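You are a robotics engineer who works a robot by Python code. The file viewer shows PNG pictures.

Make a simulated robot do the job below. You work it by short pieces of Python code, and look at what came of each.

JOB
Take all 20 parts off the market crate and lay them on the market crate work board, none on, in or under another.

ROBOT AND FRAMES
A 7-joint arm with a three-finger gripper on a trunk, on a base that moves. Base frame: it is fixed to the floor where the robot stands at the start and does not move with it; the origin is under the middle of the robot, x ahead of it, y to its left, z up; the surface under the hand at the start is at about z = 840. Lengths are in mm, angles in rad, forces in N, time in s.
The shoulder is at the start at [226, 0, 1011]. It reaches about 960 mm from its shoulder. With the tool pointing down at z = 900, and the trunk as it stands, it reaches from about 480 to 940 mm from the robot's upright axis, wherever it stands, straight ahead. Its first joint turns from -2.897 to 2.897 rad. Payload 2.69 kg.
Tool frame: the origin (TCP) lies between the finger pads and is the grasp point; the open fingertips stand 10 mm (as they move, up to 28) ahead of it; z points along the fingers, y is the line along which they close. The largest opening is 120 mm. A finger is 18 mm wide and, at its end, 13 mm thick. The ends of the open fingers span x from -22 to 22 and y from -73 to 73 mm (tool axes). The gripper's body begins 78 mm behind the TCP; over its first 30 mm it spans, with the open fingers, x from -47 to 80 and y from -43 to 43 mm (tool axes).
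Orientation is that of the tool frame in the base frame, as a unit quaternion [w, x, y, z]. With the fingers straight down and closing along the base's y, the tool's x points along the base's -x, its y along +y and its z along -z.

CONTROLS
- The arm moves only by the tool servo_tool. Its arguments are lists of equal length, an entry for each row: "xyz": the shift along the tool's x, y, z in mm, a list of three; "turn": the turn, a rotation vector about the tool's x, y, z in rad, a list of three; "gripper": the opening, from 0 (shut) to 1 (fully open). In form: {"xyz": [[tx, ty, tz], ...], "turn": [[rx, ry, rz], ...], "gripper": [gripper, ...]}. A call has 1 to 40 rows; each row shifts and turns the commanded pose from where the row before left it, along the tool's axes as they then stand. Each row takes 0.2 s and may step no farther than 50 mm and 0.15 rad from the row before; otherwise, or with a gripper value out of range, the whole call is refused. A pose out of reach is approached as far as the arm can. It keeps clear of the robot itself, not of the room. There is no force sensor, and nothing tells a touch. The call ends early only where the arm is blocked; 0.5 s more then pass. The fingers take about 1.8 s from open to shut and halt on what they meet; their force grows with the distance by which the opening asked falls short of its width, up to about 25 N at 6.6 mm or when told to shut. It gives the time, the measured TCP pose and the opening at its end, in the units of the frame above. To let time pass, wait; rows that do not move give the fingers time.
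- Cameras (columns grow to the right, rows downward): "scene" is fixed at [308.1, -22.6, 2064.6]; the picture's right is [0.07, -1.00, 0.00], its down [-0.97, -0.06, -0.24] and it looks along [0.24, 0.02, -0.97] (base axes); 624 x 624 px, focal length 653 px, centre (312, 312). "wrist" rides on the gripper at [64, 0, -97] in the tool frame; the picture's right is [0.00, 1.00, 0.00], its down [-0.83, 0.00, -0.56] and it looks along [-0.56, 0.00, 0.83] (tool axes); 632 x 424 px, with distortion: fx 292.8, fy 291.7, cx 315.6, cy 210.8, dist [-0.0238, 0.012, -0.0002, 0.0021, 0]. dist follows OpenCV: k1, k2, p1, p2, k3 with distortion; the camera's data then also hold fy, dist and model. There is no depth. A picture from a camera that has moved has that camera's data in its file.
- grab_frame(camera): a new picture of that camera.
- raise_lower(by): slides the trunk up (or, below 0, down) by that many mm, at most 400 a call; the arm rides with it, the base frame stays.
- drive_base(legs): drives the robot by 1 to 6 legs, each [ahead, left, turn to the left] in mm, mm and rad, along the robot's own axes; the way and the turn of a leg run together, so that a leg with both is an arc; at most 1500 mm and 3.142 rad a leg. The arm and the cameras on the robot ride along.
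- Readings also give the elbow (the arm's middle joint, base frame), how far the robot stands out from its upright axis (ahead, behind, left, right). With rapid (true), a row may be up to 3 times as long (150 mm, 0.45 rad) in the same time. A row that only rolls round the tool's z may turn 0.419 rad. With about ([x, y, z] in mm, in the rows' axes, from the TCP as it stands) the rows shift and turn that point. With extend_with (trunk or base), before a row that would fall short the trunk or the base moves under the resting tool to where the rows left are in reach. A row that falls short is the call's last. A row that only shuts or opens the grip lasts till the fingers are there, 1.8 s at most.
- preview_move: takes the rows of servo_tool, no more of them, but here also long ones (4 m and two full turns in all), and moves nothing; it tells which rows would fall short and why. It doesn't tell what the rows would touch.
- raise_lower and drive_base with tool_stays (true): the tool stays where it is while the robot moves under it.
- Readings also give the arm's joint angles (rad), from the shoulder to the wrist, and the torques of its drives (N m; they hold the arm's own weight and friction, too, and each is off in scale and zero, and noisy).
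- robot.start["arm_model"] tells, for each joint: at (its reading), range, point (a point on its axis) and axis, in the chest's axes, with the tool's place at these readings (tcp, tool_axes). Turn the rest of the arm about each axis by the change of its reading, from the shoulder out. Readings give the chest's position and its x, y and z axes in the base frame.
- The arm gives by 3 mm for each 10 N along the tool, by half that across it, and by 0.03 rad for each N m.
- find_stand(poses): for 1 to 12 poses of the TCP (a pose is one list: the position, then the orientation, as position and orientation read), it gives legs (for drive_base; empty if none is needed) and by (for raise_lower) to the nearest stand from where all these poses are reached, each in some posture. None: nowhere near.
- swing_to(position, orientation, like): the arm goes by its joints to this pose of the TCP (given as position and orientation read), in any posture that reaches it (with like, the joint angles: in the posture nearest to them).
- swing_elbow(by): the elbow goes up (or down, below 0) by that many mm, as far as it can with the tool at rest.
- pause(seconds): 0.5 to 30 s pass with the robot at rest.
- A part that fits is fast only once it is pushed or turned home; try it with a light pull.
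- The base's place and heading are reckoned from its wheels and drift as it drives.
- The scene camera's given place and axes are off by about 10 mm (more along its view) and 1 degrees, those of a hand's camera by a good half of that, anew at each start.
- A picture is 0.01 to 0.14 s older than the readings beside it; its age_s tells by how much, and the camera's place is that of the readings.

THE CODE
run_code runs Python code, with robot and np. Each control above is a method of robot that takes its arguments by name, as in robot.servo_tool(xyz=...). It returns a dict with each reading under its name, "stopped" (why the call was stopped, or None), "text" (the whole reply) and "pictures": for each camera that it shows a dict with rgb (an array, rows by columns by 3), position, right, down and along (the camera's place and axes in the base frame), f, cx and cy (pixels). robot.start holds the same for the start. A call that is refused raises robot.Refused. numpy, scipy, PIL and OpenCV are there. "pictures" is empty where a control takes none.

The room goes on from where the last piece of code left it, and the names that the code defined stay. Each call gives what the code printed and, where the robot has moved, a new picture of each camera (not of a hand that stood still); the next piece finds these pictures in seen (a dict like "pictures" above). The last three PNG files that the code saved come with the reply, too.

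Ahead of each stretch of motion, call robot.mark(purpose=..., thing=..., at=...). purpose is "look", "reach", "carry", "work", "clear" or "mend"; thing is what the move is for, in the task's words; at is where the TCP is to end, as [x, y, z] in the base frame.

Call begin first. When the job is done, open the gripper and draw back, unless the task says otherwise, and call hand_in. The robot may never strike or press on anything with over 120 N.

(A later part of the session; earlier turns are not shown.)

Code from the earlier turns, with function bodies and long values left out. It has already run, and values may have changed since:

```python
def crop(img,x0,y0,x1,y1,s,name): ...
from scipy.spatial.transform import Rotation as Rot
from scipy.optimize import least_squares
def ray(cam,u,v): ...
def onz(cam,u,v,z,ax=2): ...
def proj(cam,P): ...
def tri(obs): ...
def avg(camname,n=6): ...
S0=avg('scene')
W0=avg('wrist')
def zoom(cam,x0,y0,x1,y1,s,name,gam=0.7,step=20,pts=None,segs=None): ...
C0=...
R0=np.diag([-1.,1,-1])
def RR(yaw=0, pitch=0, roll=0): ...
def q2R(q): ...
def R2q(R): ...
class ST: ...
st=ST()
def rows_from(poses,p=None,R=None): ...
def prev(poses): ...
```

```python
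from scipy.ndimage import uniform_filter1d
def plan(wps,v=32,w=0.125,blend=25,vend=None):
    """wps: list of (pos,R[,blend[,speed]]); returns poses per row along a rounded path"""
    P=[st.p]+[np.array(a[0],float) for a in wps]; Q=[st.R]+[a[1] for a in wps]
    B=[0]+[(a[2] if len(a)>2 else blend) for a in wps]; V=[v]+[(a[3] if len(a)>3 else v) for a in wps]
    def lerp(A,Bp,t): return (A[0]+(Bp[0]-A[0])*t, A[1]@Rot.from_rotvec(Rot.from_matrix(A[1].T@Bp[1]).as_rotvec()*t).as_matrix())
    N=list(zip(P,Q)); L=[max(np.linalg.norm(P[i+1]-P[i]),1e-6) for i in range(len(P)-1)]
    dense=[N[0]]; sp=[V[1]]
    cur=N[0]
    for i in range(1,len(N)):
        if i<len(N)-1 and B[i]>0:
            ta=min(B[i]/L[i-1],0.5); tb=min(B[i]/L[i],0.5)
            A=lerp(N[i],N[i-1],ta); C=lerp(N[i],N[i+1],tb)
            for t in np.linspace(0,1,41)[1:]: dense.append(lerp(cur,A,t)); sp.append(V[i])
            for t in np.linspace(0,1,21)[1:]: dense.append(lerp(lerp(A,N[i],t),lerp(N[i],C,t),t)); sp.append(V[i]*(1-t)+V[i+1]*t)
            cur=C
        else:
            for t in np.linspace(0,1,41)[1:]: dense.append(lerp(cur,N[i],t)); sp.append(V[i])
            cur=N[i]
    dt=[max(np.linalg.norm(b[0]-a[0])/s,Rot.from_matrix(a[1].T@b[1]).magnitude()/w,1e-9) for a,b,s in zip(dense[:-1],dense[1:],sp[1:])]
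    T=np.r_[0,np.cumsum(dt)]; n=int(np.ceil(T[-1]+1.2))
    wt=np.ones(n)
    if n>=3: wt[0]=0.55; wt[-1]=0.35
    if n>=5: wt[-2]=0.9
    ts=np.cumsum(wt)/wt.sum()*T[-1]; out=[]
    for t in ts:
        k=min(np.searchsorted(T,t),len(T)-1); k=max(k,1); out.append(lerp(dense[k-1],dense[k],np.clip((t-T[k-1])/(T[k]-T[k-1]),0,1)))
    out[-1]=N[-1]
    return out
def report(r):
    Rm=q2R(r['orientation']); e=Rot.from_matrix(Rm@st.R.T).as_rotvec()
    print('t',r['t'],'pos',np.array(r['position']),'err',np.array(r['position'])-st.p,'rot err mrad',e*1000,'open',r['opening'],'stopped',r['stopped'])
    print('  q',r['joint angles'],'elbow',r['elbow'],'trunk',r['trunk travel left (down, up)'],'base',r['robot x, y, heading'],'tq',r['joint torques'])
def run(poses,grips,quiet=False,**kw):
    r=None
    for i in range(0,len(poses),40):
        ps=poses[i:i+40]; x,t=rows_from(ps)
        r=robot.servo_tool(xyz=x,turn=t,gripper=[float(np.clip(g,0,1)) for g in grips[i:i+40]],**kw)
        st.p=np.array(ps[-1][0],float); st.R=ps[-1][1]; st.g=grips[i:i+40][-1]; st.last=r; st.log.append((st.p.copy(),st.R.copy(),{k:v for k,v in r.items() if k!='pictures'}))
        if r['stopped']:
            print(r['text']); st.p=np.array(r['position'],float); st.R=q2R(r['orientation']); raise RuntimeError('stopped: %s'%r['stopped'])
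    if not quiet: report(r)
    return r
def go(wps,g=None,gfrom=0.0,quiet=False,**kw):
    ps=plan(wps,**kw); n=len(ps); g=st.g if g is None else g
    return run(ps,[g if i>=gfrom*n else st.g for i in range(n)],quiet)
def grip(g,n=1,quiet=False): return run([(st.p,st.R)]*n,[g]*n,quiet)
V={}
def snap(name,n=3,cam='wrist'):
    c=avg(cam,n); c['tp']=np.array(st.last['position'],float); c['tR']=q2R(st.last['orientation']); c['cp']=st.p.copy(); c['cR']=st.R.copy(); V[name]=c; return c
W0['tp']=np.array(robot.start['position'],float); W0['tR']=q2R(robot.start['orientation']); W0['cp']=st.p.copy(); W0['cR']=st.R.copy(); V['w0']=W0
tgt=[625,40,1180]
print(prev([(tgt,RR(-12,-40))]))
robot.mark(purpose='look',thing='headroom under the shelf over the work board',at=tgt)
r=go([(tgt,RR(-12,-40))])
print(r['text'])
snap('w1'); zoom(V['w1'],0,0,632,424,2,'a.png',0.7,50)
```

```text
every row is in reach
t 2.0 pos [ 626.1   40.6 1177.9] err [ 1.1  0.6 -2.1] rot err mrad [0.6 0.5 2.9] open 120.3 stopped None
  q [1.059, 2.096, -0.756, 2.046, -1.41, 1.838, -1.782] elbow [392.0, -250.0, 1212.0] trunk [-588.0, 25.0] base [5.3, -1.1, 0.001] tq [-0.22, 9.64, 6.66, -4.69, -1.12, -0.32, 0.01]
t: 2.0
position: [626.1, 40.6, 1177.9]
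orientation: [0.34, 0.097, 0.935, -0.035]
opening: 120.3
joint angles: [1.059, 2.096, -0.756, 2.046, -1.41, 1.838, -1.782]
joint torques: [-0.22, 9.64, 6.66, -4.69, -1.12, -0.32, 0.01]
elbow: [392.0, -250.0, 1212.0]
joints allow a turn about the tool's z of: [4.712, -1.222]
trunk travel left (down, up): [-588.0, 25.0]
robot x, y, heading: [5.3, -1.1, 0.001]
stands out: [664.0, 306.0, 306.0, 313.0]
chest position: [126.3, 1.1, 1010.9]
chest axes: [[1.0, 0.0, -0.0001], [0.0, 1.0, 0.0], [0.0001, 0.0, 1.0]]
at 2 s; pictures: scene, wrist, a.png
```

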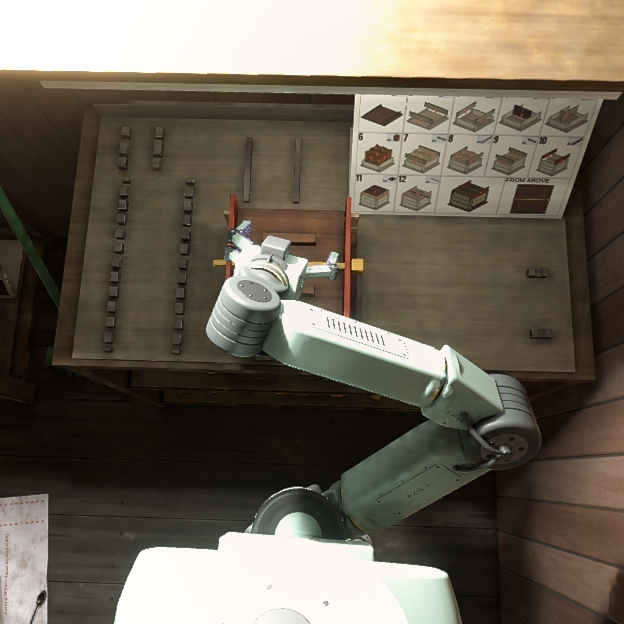

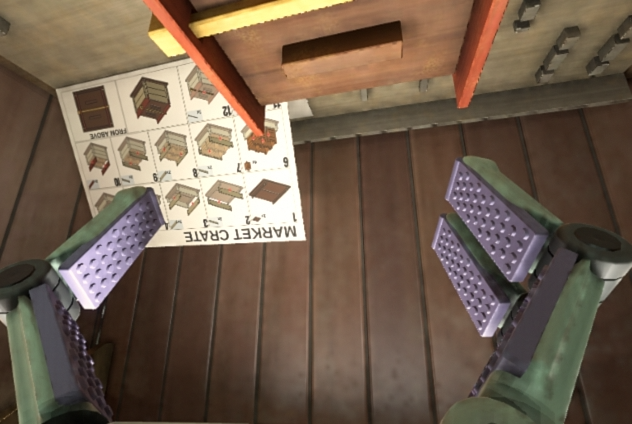

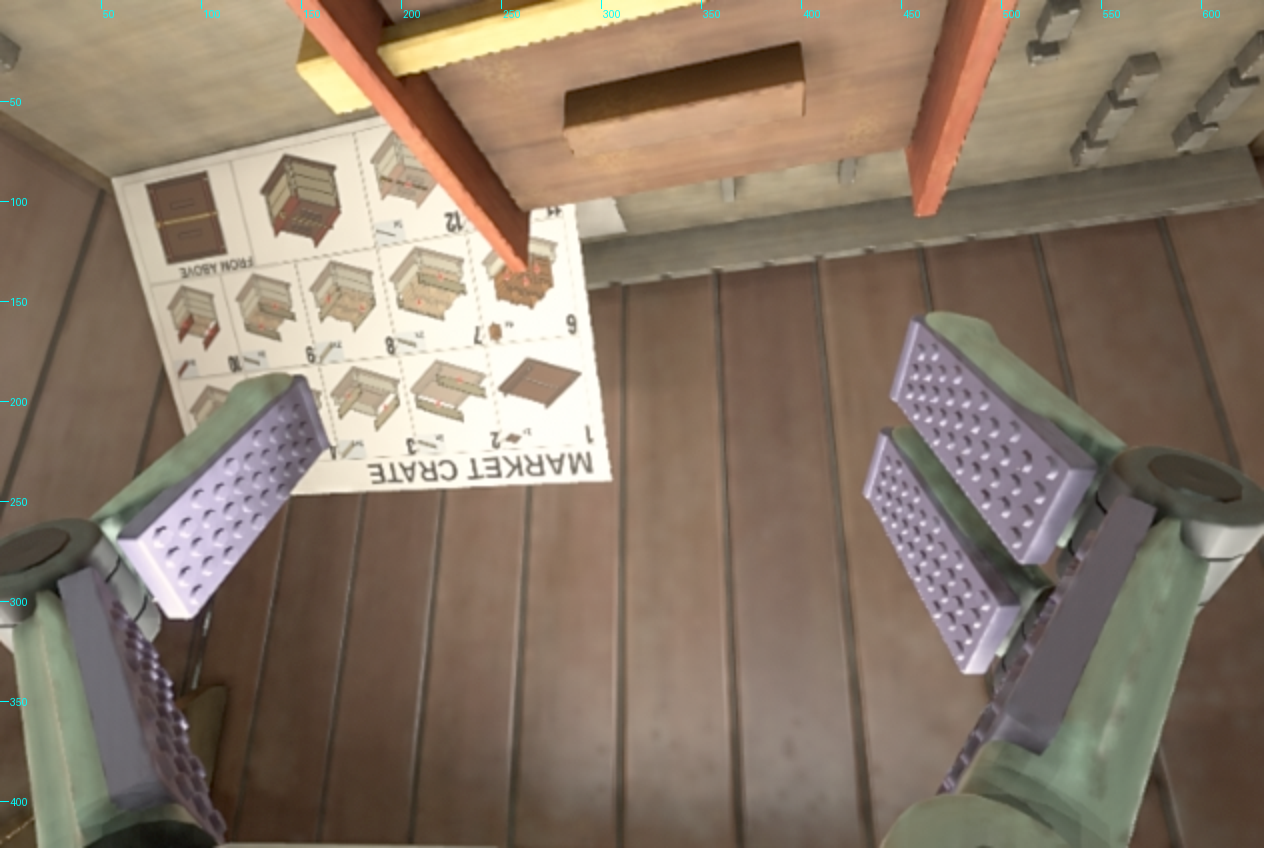

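```python
S1=snap('s1',4,'scene')
tgt=[645,-70,1135]
robot.mark(purpose='reach',thing='yellow pin',at=tgt)
r=go([(tgt,RR(-90))],g=0.4)
snap('w2'); zoom(V['w2'],0,0,632,424,2,'a.png',0.7,50)
```

```text
t 5.1 pos [ 645.7  -70.8 1133.6] err [ 0.7 -0.8 -1.4] rot err mrad [ 4.2  1.4 -2.8] open 47.5 stopped None
  q [1.134, 2.108, -1.086, 1.581, -0.969, 1.976, -0.857] elbow [378.8, -260.8, 1210.1] trunk [-588.0, 25.0] base [5.3, -1.1, 0.001] tq [-0.8, 13.89, 8.27, -3.1, 0.02, -0.02, 0.07]
at 5 s; pictures: scene, wrist, a.png
```

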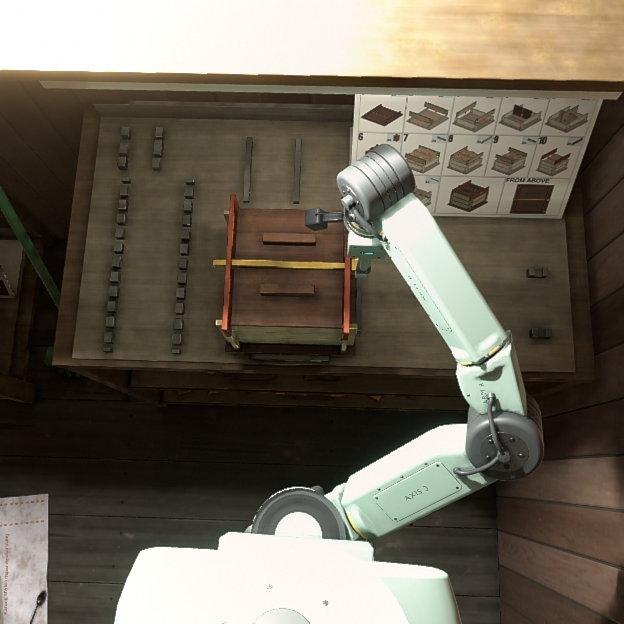

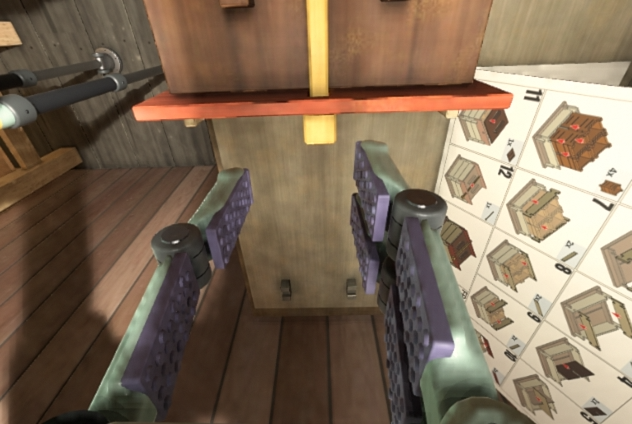

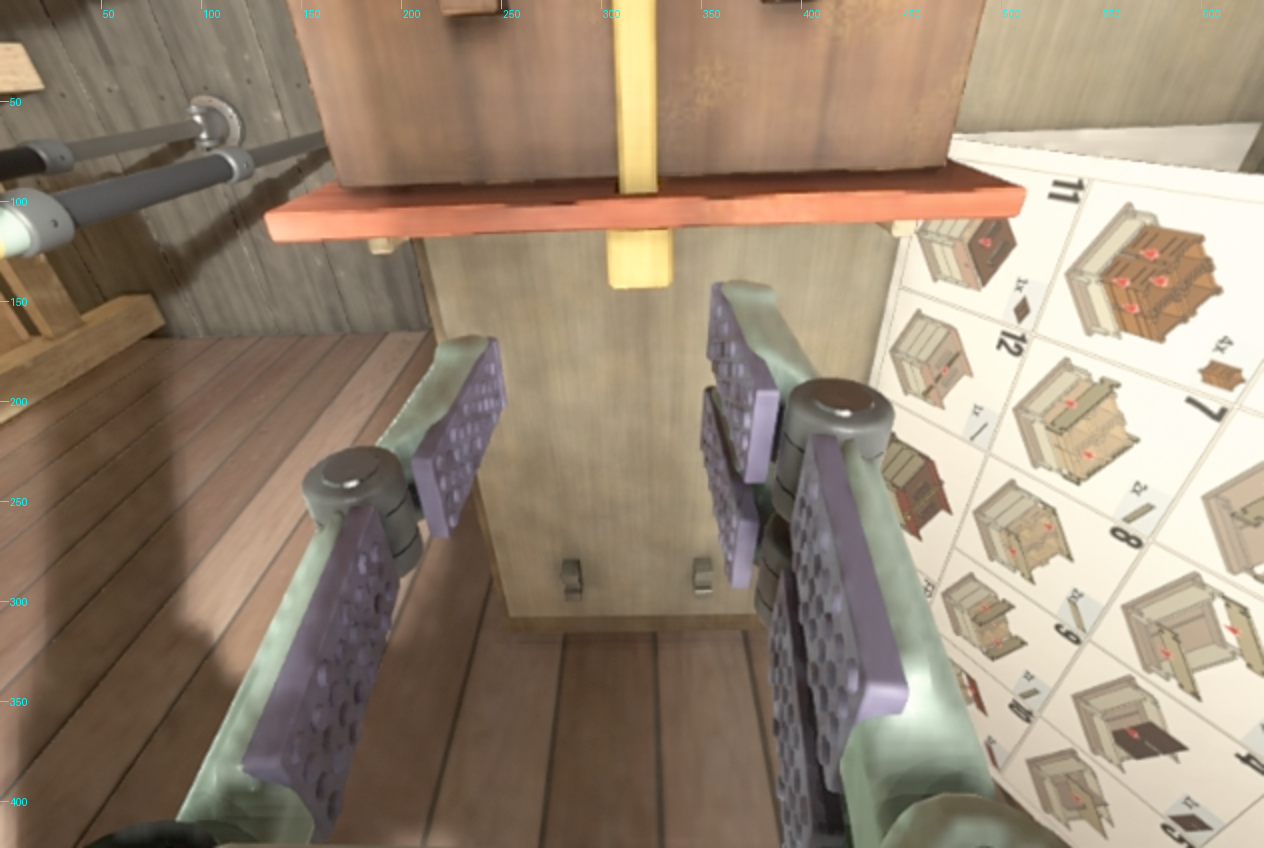

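```python
S2=snap('s2',4,'scene')
zoom(V['w2'],120,60,330,160,6,'a.png',0.8,10)
zoom(V['w2'],320,50,530,160,6,'b.png',0.8,10)
zoom(V['w2'],190,130,410,330,6,'c.png',0.8,10)
```

```text
at 5 s; pictures: a.png, b.png, c.png
```

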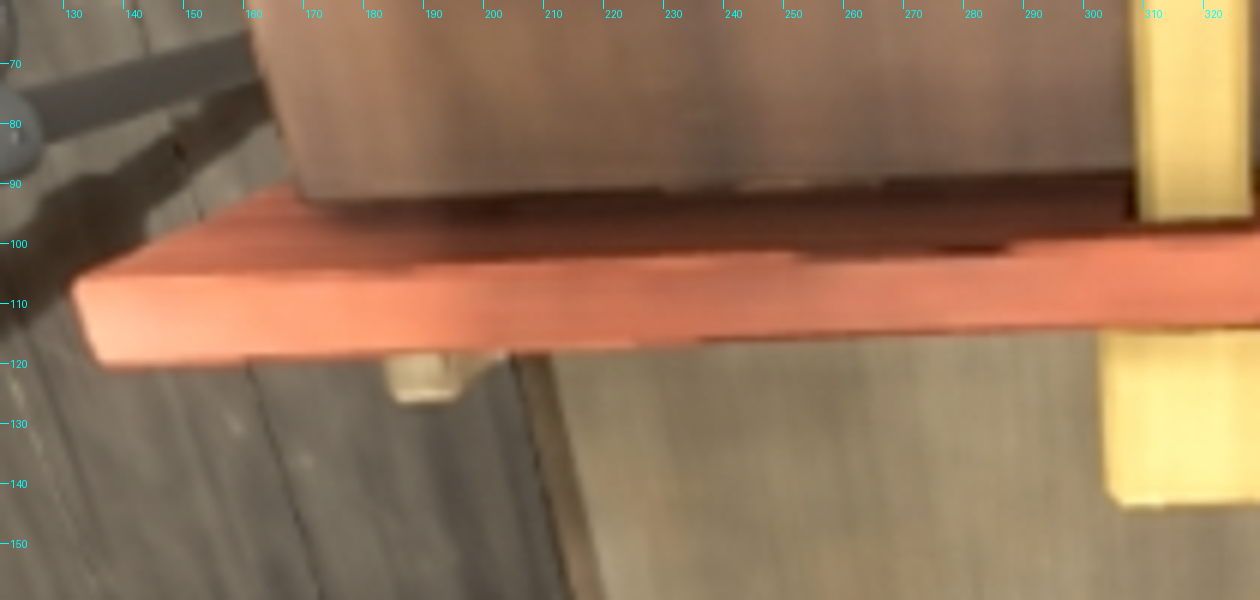

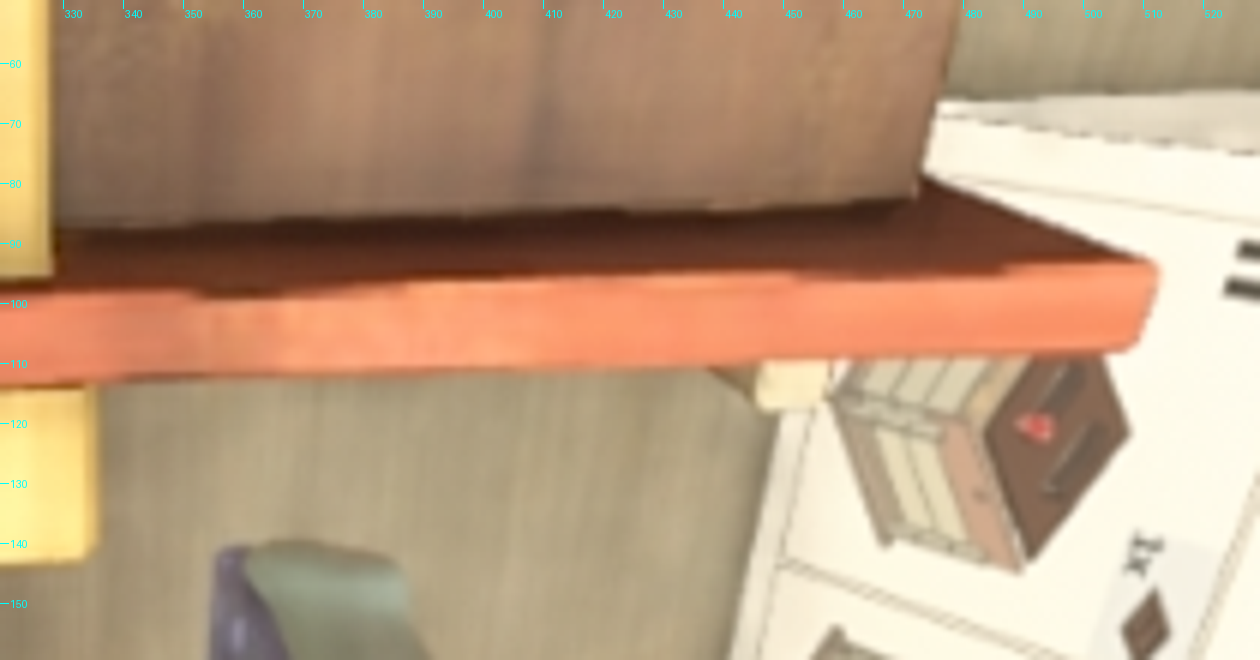

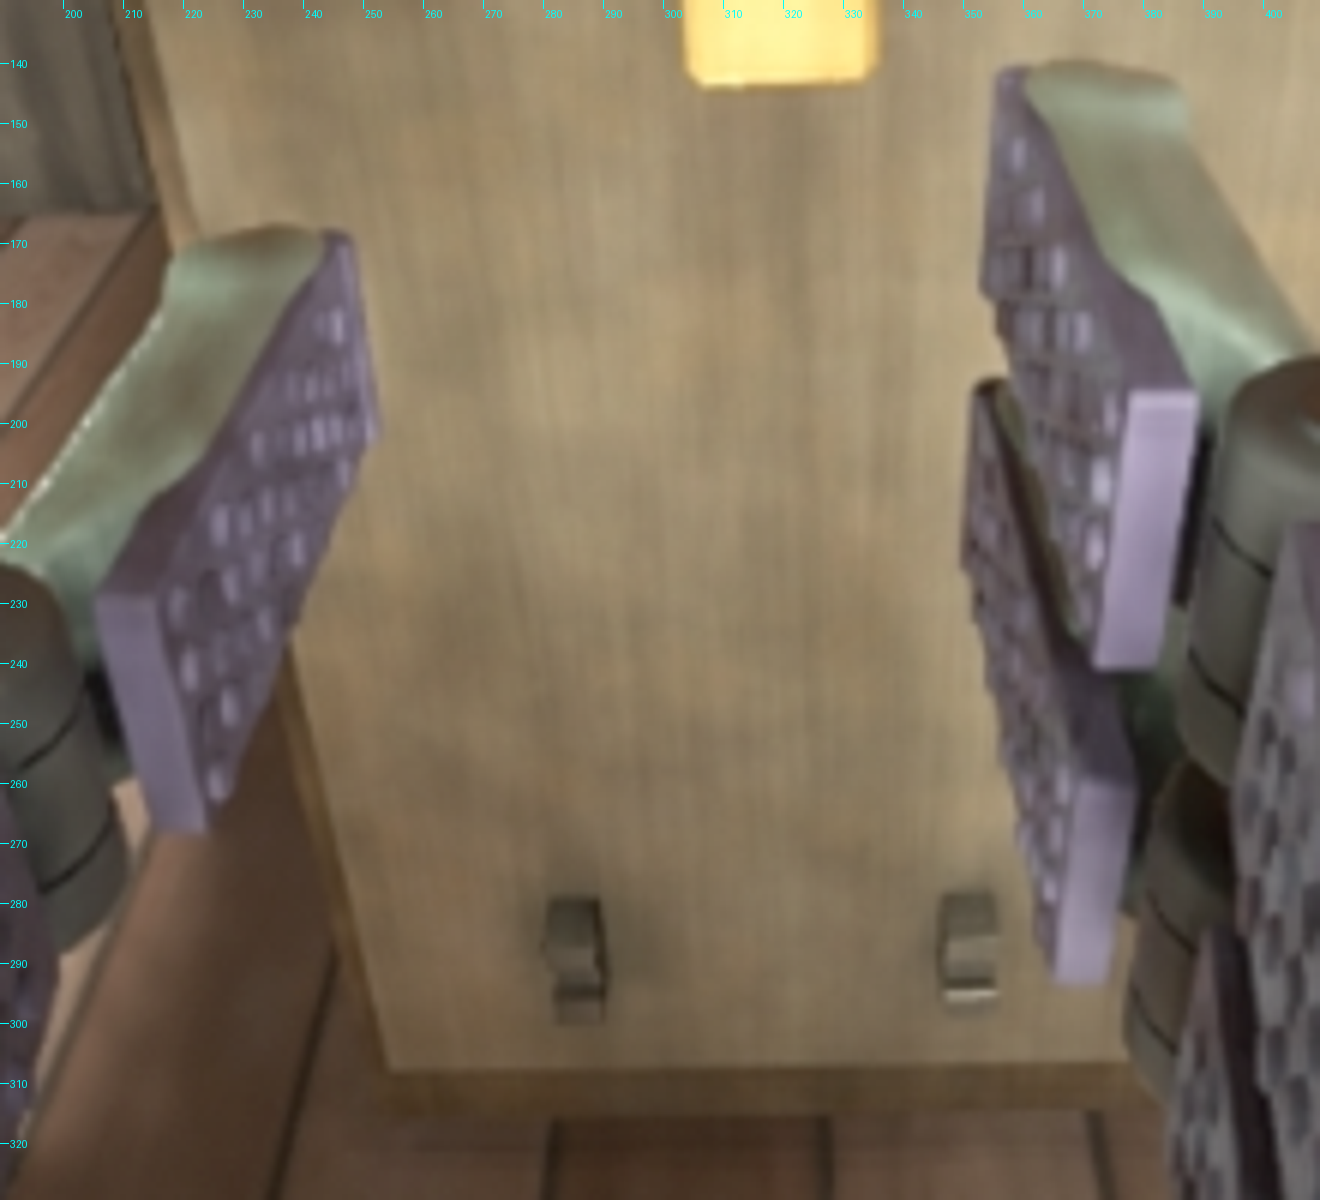

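```python
zoom(V['w1'],130,0,340,150,6,'a.png',0.8,10)
zoom(V['w1'],380,0,632,130,5,'b.png',0.8,10)
zoom(S2,165,170,375,375,6,'c.png',0.7,10)
```

```text
at 5 s; pictures: a.png, b.png, c.png
```

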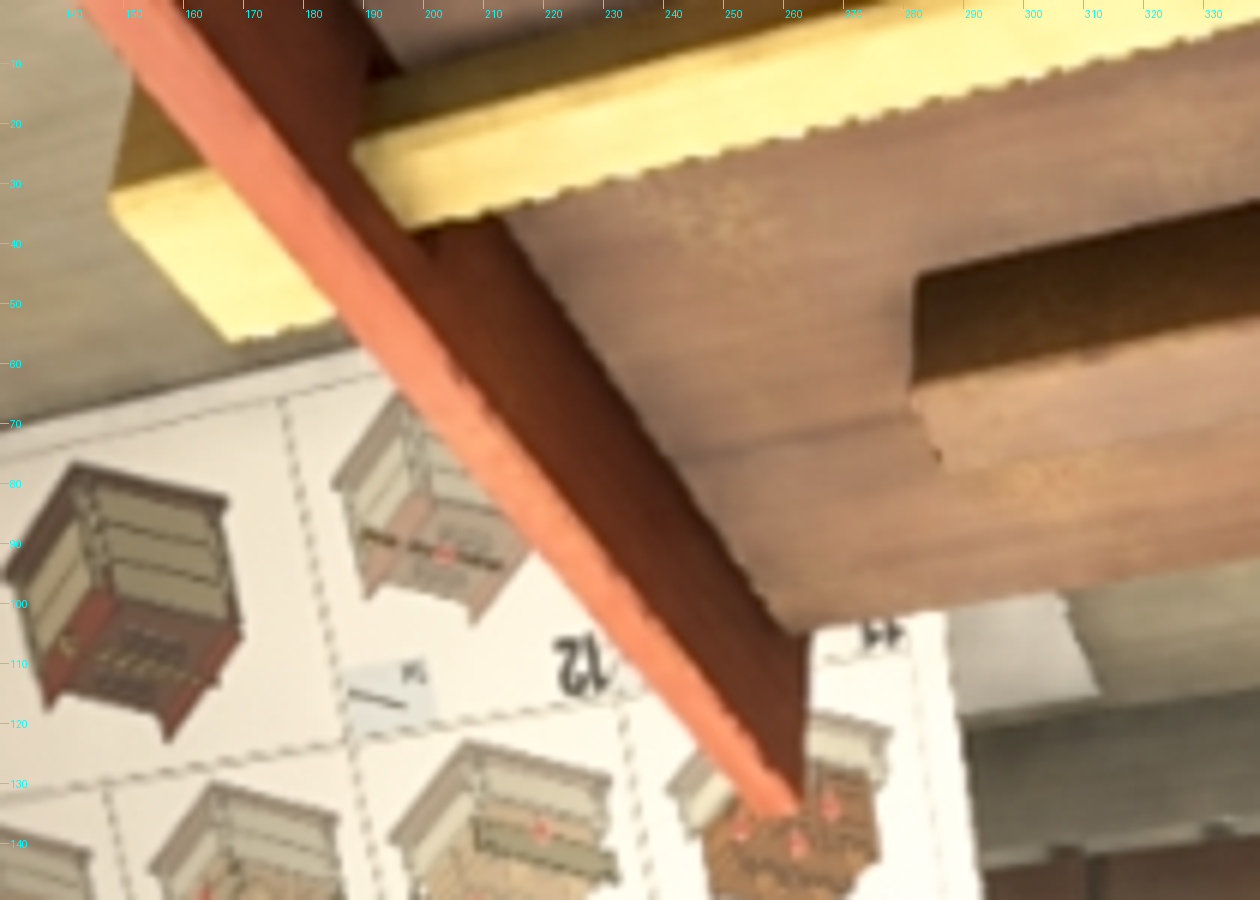

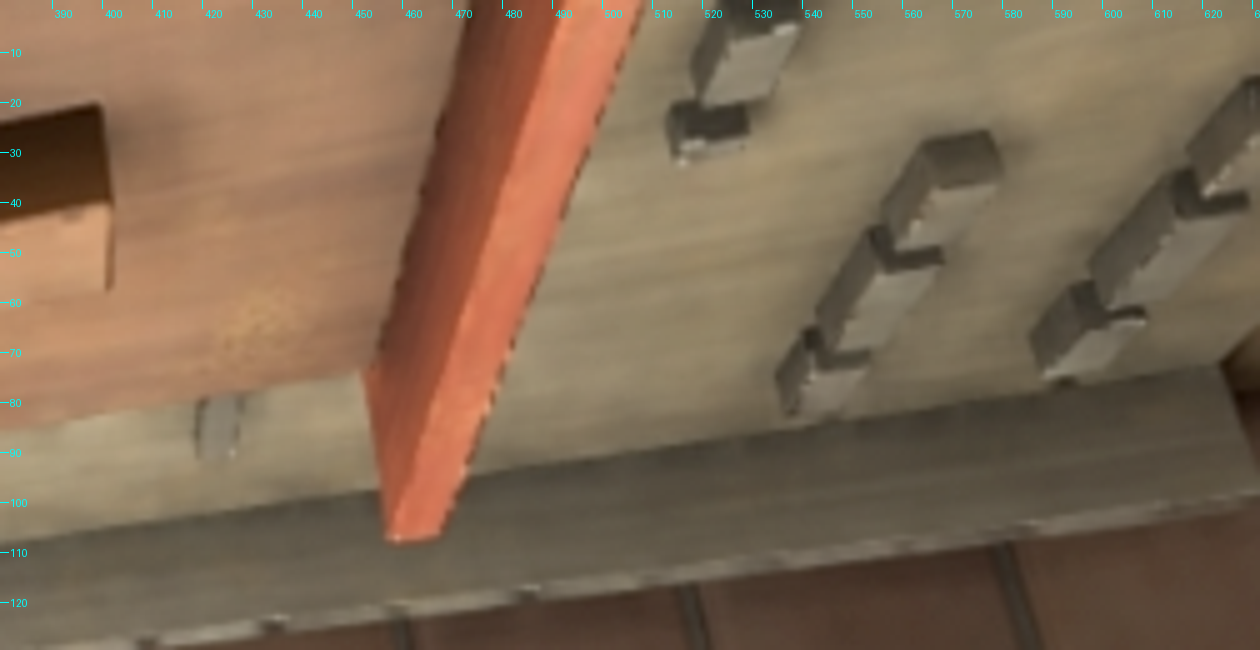

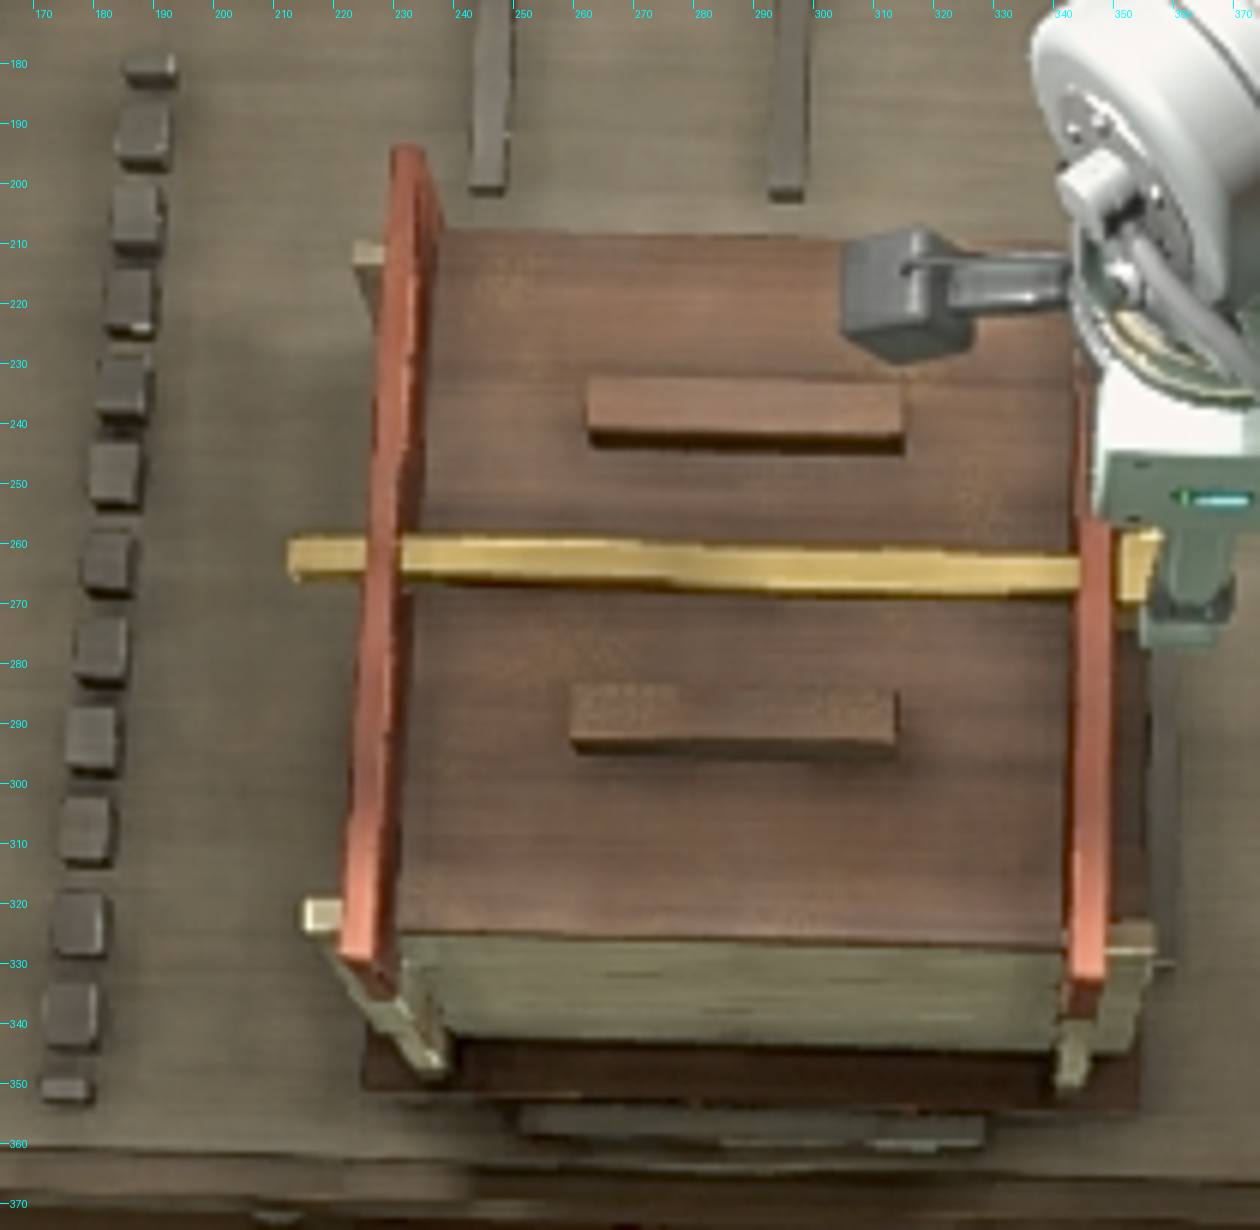

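```python
OBS=dict(
redR_n=dict(s=(345.8,332.2),w0=(91,132.5),w2=(133.8,113.3)),
redR_f=dict(s=(348.3,196.5),w0=(180,320),w1=(260,135.5),w2=(510.5,100.3)),
redL_n=dict(s=(223.7,329.3),w0=(339.3,121)),
redL_f=dict(s=(232.2,194),w0=(338.7,317),w1=(462.2,107.7)),
lid_nr=dict(s=(341.7,327.2),w0=(123.5,138.5),w2=(169,93)),
lid_fr=dict(s=(343.7,210.7),w0=(187,294.5),w1=(260,104.7),w2=(472,82)),
lid_nl=dict(s=(231.3,324.6),w0=(330.2,128.5)),
head_n=dict(s=(362.5,270.3),w1=(147.5,32),w2=(304.3,143.7)),
head_f=dict(s=(362.7,258.5),w1=(168,56.7),w2=(335,142.7)),
h_l=dict(s=(262.3,241),w0=(290.3,264.5),w1=(402,40)),
h_r=dict(s=(315,242.3),w0=(207.5,266.7),w1=(281.3,63.7)),
hb_l=dict(w0=(289.5,254.5),w1=(399.7,20.2),s=(262.7,243.8)),
hb_r=dict(w0=(212.3,256.3),w1=(282,45),s=(315,245.2)),
hn_l=dict(s=(259.3,292),w0=(281.7,193.5)),
hn_r=dict(s=(313.8,293.3),w0=(183.7,197),w2=(220,8)),
B_nl=dict(s=(71.5,357.5),w0=(584,49.7)),
B_nr=dict(s=(574.7,371.5),w2=(254.3,308)),
B_fl=dict(s=(100.5,116.7),w1=(623.5,72.5)),
sheet_br=dict(s=(561,218.3),w1=(56.5,89)),
r2f=dict(s=(189.5,180.3),w0=(394.7,271.5),w1=(522,29)),
r2n=dict(s=(175.5,350.7),w0=(424,71.5)),
r1n=dict(s=(106.5,349),w0=(529.5,67.5)),
cr2=dict(s=(551,332.5),w2=(286,299.5)),cr1=dict(s=(547.3,271.3),w2=(351,298.5)),
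s9nr=dict(s=(356.7,325.7),w2=(190,126.3)),s9fr=dict(s=(358.3,214.7),w2=(451,117.7)),
s9nl=dict(s=(215.3,321.7),w0=(359,131.5)),s9fl=dict(s=(223.3,211.7),w0=(352,282.5)),
base_nr=dict(s=(354.3,354),w0=(161.5,84.5)),base_nl=dict(s=(224.8,350.5),w0=(348.7,75)),
pin_tip=dict(s=(212.5,261.8),w0=(365.7,231.7)),
rail2f=dict(s=(297.8,137.8),w0=(286.5,306.5),w1=(364,100)),rail1f=dict(s=(249.3,137.3),w1=(423,91.5)),
)
# finger pad corners: (set, finger centre sign, edge sign, tip/base, uv)
FO=[('a',0,1,0,(247.7,168.5)),('a',0,-1,0,(252.5,203)),('a',1,1,0,(355.5,141)),('a',1,-1,0,(352.7,178)),('a',-1,1,0,(351.7,193.5)),('a',-1,-1,0,(349.7,224)),
('a',0,1,1,(216.3,228.7)),('a',0,-1,1,(224,268.3)),('a',1,1,1,(377.7,195)),('a',1,-1,1,(371.7,241)),('a',-1,1,1,(368.7,260)),('a',-1,-1,1,(365.3,293)),
('b',0,1,0,(152,188.5)),('b',0,-1,0,(164.5,223)),('b',1,1,0,(456,157.5)),('b',1,-1,0,(445,198)),('b',-1,1,0,(440.5,214)),('b',-1,-1,0,(432,247.5))]
def camR(c): return np.stack([c['right'],c['down'],c['along']],1)
def orth(M):
    u,s,vt=np.linalg.svd(M); return u@vt
ang=np.arctan2(0.5544,0.8323)
for k in ['w0','w1','w2']:
    c=V[k]; print(k,np.round(c['tR'].T@(c['position']-c['tp']),2).tolist(),np.round(c['tR'].T@c['along'],4).tolist())
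Rn=np.stack([[0,1,0],[-np.cos(ang),0,-np.sin(ang)],[-np.sin(ang),0,np.cos(ang)]],1); tn=np.array([64.,0,-97])
def mk(c,p,R):
    d={k:c[k] for k in ('f','cx','cy','fy','dist','rgb') if k in c}; d.update(position=p,right=R[:,0],down=R[:,1],along=R[:,2]); return d
def wcam(c,he,dv=np.zeros(6)):
    Rc=orth(camR(c)); Rt=Rc@Rn.T; pt=c['position']-Rt@tn
    Rt=Rot.from_rotvec(dv[3:]/1000).as_matrix()@Rt; pt=pt+dv[:3]
    return mk(c,pt+Rt@(tn+he[:3]),Rt@Rot.from_rotvec(he[3:]/1000).as_matrix()@Rn)
def tcam(he): return mk(W0,tn+he[:3],Rot.from_rotvec(he[3:]/1000).as_matrix()@Rn)
def scam(se,c=None): return mk(S0 if c is None else c,S0['position']+se[:3],Rot.from_rotvec(se[3:]/1000).as_matrix()@orth(camR(S0)))
def BA(verbose=True):
    global HE,SE,PT,DV,FP
    names=list(OBS); views=sorted({v for o in OBS.values() for v in o if v!='s'})
    P0=[]
    for n in names:
        P0.append(PT[n] if n in PT else tri([((scam(SE) if v=='s' else wcam(V[v],HE)),*uv) for v,uv in OBS[n].items()])[0])
    x0=np.r_[HE,SE,FP,np.zeros(6*len(views)),np.ravel(P0)]; nf=len(FP); o=12+nf
    idx={v:[i for i,n in enumerate(names) if v in OBS[n]] for v in views+['s']}
    uvs={v:np.array([OBS[names[i]][v] for i in idx[v]]) for v in idx}
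    def res(x,det=False):
        he=x[:6];se=x[6:12];fp=x[12:o];dv=x[o:o+6*len(views)].reshape(-1,6);P=x[o+6*len(views):].reshape(-1,3)
        r=[he[:3]/5,he[3:]/10,se[:3]/12,se[3:]/18,(dv[:,:3]/0.5).ravel(),(dv[:,3:]/2.).ravel()]; D={}
        for j,v in enumerate(views+['s']):
            c=scam(se) if v=='s' else wcam(V[v],he,dv[j]); e=proj(c,P[idx[v]])-uvs[v]; D[v]=e; r.append(e.ravel()/(0.45 if v=='s' else 0.6))
        wp,xo,za,zb,Lp,ga,gb=fp
        F=np.array([[f*xo+e*wp,(1 if f else -1)*(ga if s=='a' else gb)/2,(za if s=='a' else zb)-b*Lp] for s,f,e,b,uv in FO])
        e=proj(tcam(he),F)-np.array([a[4] for a in FO]); D['f']=e; r.append(e.ravel()/1.0)
        r.append([(wp-9)/.7,(xo-13)/.7,(zb-10)/1.5,(ga-47.5)/1,(gb-120.3)/1])
        Bz=np.array([P[i,2] for i,n in enumerate(names) if n.startswith('B_')]); r.append((Bz-Bz.mean())/0.7); r.append([(Bz.mean()-840)/6])
        return D if det else np.concatenate(r)
    s=least_squares(res,x0,loss='soft_l1',f_scale=2); x=s.x
    HE=x[:6];SE=x[6:12];FP=x[12:o];DV=dict(zip(views,x[o:o+6*len(views)].reshape(-1,6)));PT=dict(zip(names,x[o+6*len(views):].reshape(-1,3)))
    sd=np.sqrt(np.diag(np.linalg.inv(s.jac.T@s.jac)))
    D=res(x,True); print('cost',s.cost,'HE',HE,'+-',sd[:6],'SE',SE,'FP',FP)
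    for v in views: print(v,DV[v],'rms',np.sqrt((D[v]**2).mean()).round(2))
    print('finger rms',np.sqrt((D['f']**2).mean()).round(2))
    sdp=sd[o+6*len(views):].reshape(-1,3)
    for i,n in enumerate(names):
        if verbose is True or (verbose and n in verbose): print(n,PT[n],'+-',sdp[i],{v:round(float(np.linalg.norm(D[v][idx[v].index(i)])),1) for v in OBS[n]})
HE=np.zeros(6);SE=np.zeros(6);PT={};FP=np.array([9,13,26,10,40,47.5,120.3]);DV={}
BA()
```

```text
w0 [65.19, 0.57, -96.37] [-0.5561, 0.0031, 0.8312]
w1 [64.62, -0.42, -97.73] [-0.5564, 0.0018, 0.831]
w2 [65.21, -3.02, -97.42] [-0.555, 0.0005, 0.8318]
cost 70.47498029362987 HE [2.3 7.5 0.  4.  8.7 4.1] +- [0.7 0.4 1.1 2.5 3.3 2.5] SE [ 7.5 -8.8  8.5 18.3  5.5 -0.3] FP [  9.   13.1  26.4   7.8  46.9  50.5 121.1]
w0 [-0.  -0.8  0.1  0.2 -1.7 -3.5] rms 0.43
w1 [-0.3  0.7  0.   0.3  4.  -2.4] rms 0.39
w2 [ 0.3  0.1 -0.2 -2.3 -0.7  4.7] rms 0.39
finger rms 1.15
redR_n [ 533.9  -51.8 1043.8] +- [0.6 0.6 1.4] {'s': 0.3, 'w0': 0.1, 'w2': 0.2}
redR_f [ 768.5  -43.5 1044.2] +- [1.4 0.9 1.8] {'s': 0.2, 'w0': 1.5, 'w1': 0.3, 'w2': 0.5}
redL_n [ 525.6  144.1 1046. ] +- [2.3 1.1 7.9] {'s': 0.2, 'w0': 0.2}
redL_f [ 761.2  152.9 1044.7] +- [1.7 1.  1.8] {'s': 0.2, 'w0': 0.1, 'w1': 0.2}
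lid_nr [ 547.5  -44.8 1018.6] +- [0.7 0.7 1.5] {'s': 0.5, 'w0': 0.3, 'w2': 0.4}
lid_fr [ 753.9  -37.9 1018.1] +- [1.4 0.8 1.9] {'s': 0.6, 'w0': 1.0, 'w1': 1.1, 'w2': 1.3}
lid_nl [ 542.2  138.8 1010.8] +- [2.1 1.  6.8] {'s': 0.3, 'w0': 0.2}
head_n [ 641.7  -74.7 1035.2] +- [0.7 0.8 1.4] {'s': 0.3, 'w1': 0.5, 'w2': 0.7}
head_f [ 662.6  -74.  1036.2] +- [0.8 0.8 1.5] {'s': 0.3, 'w1': 0.1, 'w2': 0.2}
h_l [ 683.8   96.6 1036.1] +- [1.7 0.8 2.1] {'s': 0.5, 'w0': 1.5, 'w1': 0.6}
h_r [ 685.8    7.6 1037.5] +- [1.3 0.8 1.8] {'s': 0.2, 'w0': 0.3, 'w1': 0.3}
hb_l [ 684.    96.4 1018.3] +- [1.6 0.7 2.1] {'w0': 0.6, 'w1': 0.4, 's': 0.5}
hb_r [ 686.7    7.3 1018.7] +- [1.4 0.8 2. ] {'w0': 0.4, 'w1': 0.4, 's': 0.3}
hn_l [ 595.3   94.3 1034.2] +- [1.5 0.8 3.1] {'s': 0.5, 'w0': 0.5}
hn_r [ 597.     3.5 1037.4] +- [0.6 0.6 1.5] {'s': 0.1, 'w0': 0.8, 'w2': 0.5}
B_nl [493.1 463.1 849.1] +- [1.6 2.9 3.1] {'s': 0.2, 'w0': 0.3}
B_nr [ 526.2 -487.4  849.2] +- [1.9 2.9 3. ] {'s': 0.3, 'w2': 0.7}
B_fl [1003.4  481.1  849.5] +- [3.3 3.3 3.1] {'s': 0.2, 'w1': 0.6}
sheet_br [ 831.3 -465.7  858.2] +- [2.8 3.4 3.8] {'s': 1.5, 'w1': 1.1}
r2f [862.6 273.9 866.8] +- [2.8 2.1 3.4] {'s': 0.1, 'w0': 0.3, 'w1': 0.2}
r2n [516.4 262.9 861.5] +- [ 2.2  4.4 13.8] {'s': 0.2, 'w0': 0.2}
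r1n [511.5 394.1 862.4] +- [1.6 3.3 5. ] {'s': 0.1, 'w0': 0.1}
cr2 [ 594.1 -438.8  867.3] +- [1.7 2.8 3.5] {'s': 0.3, 'w2': 0.5}
cr1 [ 714.  -434.2  867.5] +- [1.9 3.  3.6] {'s': 0.1, 'w2': 0.2}
s9nr [ 553.1  -70.4 1010. ] +- [0.8 0.8 1.9] {'s': 0.0, 'w2': 0.0}
s9fr [ 749.3  -63.3 1012. ] +- [2.  1.2 4.3] {'s': 0.1, 'w2': 0.1}
s9nl [ 544.1  164.5 1014.2] +- [2.7 1.6 8.9] {'s': 0.4, 'w0': 0.3}
s9fl [ 743.8  172.2 1005.7] +- [1.9 1.2 2.6] {'s': 0.3, 'w0': 0.3}
base_nr [529.5 -73.9 867. ] +- [1.2 1.3 3.4] {'s': 0.6, 'w0': 0.7}
base_nl [514.7 163.2 903.2] +- [ 2.9  2.4 17.4] {'s': 0.7, 'w0': 0.6}
pin_tip [ 643.5  177.1 1029.6] +- [1.7 1.1 2.9] {'s': 0.2, 'w0': 0.2}
rail2f [969.7  62.7 864.1] +- [3.4 1.6 3.5] {'s': 0.4, 'w0': 0.3, 'w1': 0.4}
rail1f [964.3 162.3 866.3] +- [3.4 1.8 3.9] {'s': 0.1, 'w1': 0.1}
at 5 s; pictures: none, as the robot has not moved
```

```python
AM=robot.start['arm_model']
def fk(q,chest=None,pts=False):
    M=np.eye(3);t=np.zeros(3);out=[]
    for i in range(7):
        a=np.array(AM['axis'][i]);a=a/np.linalg.norm(a);p=np.array(AM['point'][i]); out.append((M@p+t,M@a))
        Ri=Rot.from_rotvec(a*(q[i]-AM['at'][i])).as_matrix()
        t=t+M@(p-Ri@p);M=M@Ri
    ch=np.array(st.last['chest position'] if chest is None else chest)
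    if pts: return [(a+ch,b) for a,b in out]
    return M@np.array(AM['tcp'])+t+ch, M@np.array(AM['tool_axes']).T
for i in range(2):
    r=robot.grab_frame(camera='wrist'); c=r['pictures']['wrist']
    print({k:v for k,v in r.items() if k not in('pictures','text')})
    Rt=orth(camR(c))@Rn.T; print(c['position']-Rt@tn, Rot.from_matrix(Rt@st.R.T).as_rotvec()*1000)
for p,R,r in [(np.array([528.7,119.7,1171.8]),R0,robot.start)]+st.log:
    P,Q=fk(r['joint angles']); print('fk',P-p,Rot.from_matrix(Q@R.T).as_rotvec()*1000,'read',np.array(r['position'])-p,Rot.from_matrix(q2R(r['orientation'])@R.T).as_rotvec()*1000)
for k in ['w0','w1','w2']:
    c=V[k];Rt=orth(camR(c))@Rn.T; print(k,c['position']-Rt@tn-c['cp'], Rot.from_matrix(Rt@c['cR'].T).as_rotvec()*1000)
```

```text
{'stopped': None, 'taken': ''}
[ 642.7  -69.7 1134.1] [ 3.4  2.4 -0.4]
{'stopped': None, 'taken': ''}
[ 642.7  -69.7 1134.1] [ 3.4  2.4 -0.4]
fk [ 0.2  1.1 -0.6] [-0.4 -0.3  0.5] read [0. 0. 0.] [ 0.  2. -2.]
fk [ 1.3  1.5 -1.8] [-1.9 -0.2  2.4] read [ 1.1  0.6 -2.1] [0.6 0.5 2.9]
fk [ 0.3  0.7 -0.6] [ 4.6  2.6 -2.5] read [ 0.7 -0.8 -1.4] [ 4.2  1.4 -2.8]
w0 [-1.   0.9 -0.5] [-0.3 -0.   3.9]
w1 [ 0.2  0.6 -1.7] [-4. -1.  6.]
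w2 [-2.3  0.3 -0.9] [ 3.4  2.4 -0.4]
at 5 s; pictures: none, as the robot has not moved
```

```python
def fixview(c,r):
    Rt=orth(camR(c))@Rn.T; pt=c['position']-Rt@tn; P,Q=fk(r['joint angles'],r['chest position'])
    ps=[pt,np.array(r['position']),P-[0.4,0.8,0.0]]; Rs=[Rt,q2R(r['orientation']),Q]
    c['mp']=np.average(ps,0,[1,1,1.5]); c['mR']=orth(Rs[0]+Rs[1]+2*Rs[2])
fixview(V['w0'],robot.start);fixview(V['w1'],st.log[0][2]);fixview(V['w2'],st.log[1][2])
def wcam(c,he=None,dv=np.zeros(6)):
    he=HE if he is None else he
    Rt=Rot.from_rotvec(dv[3:]/1000).as_matrix()@c['mR']; pt=c['mp']+dv[:3]
    return mk(c,pt+Rt@(tn+he[:3]),Rt@Rot.from_rotvec(he[3:]/1000).as_matrix()@Rn)
def snap(name,n=3,cam='wrist'):
    c=avg(cam,n); c['cp']=st.p.copy(); c['cR']=st.R.copy(); V[name]=c
    if cam=='wrist': fixview(c,st.last); print(name,'tool est - cmd',c['mp']-st.p,Rot.from_matrix(c['mR']@st.R.T).as_rotvec()*1000)
    return c
def W(name): return wcam(V[name],HE,DV.get(name,np.zeros(6)))
BA(['redR_n','redR_f','redL_f','head_n','head_f','pin_tip','B_nr'])
TH=2.05
tgt=[652.6,-76.5,1079]
robot.mark(purpose='reach',thing='yellow pin',at=[652.6,-76,1043])
r=go([(tgt,RR(-90+TH))],g=0.3,v=22)
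snap('w3'); zoom(V['w3'],0,0,632,424,2,'a.png',0.9,50); zoom(V['w3'],220,80,400,260,6,'b.png',1.2,10)
```

```text
cost 65.82684251616703 HE [2.3 7.3 0.7 3.5 7.1 2.4] +- [0.6 0.4 1.1 2.4 3.2 2.4] SE [ 6.2 -9.8 10.6 18.6  3.9 -0.7] FP [  9.   13.1  26.7   8.2  46.7  50.4 120.9]
w0 [ 0.  -0.5  0.1  0.6 -1.8 -2.4] rms 0.42
w1 [-0.3  0.4  0.  -0.2  3.8 -2.4] rms 0.38
w2 [ 0.3  0.1 -0.2 -2.2 -0.5  4.1] rms 0.39
finger rms 1.16
redR_n [ 535.1  -52.7 1042.4] +- [0.6 0.6 1.4] {'s': 0.3, 'w0': 0.1, 'w2': 0.2}
redR_f [ 770.6  -44.3 1043.1] +- [1.4 0.8 1.8] {'s': 0.2, 'w0': 1.5, 'w1': 0.3, 'w2': 0.5}
redL_f [ 763.3  152.8 1043.8] +- [1.7 1.  1.7] {'s': 0.2, 'w0': 0.1, 'w1': 0.2}
head_n [ 643.4  -75.6 1033.8] +- [0.7 0.8 1.4] {'s': 0.3, 'w1': 0.5, 'w2': 0.7}
head_f [ 664.3  -75.  1034.8] +- [0.7 0.8 1.5] {'s': 0.3, 'w1': 0.2, 'w2': 0.2}
B_nr [ 527.4 -489.4  847.9] +- [1.8 2.9 3. ] {'s': 0.3, 'w2': 0.6}
pin_tip [ 645.2  177.1 1028.5] +- [1.7 1.  2.9] {'s': 0.2, 'w0': 0.2}
t 6.4 pos [ 651.7  -76.1 1077.5] err [-0.9  0.4 -1.5] rot err mrad [ 4.2  1.5 -4.7] open 35.7 stopped None
  q [1.161, 2.03, -1.145, 1.696, -1.03, 1.89, -0.874] elbow [380.6, -276.8, 1184.8] trunk [-588.0, 25.0] base [5.3, -1.1, 0.001] tq [-0.42, 14.0, 8.92, -2.58, 0.03, -0.01, 0.02]
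w3 tool est - cmd [-0.4  0.2 -1.4] [ 1.7  3.4 -5.6]
at 6 s; pictures: scene, wrist, a.png, b.png
```

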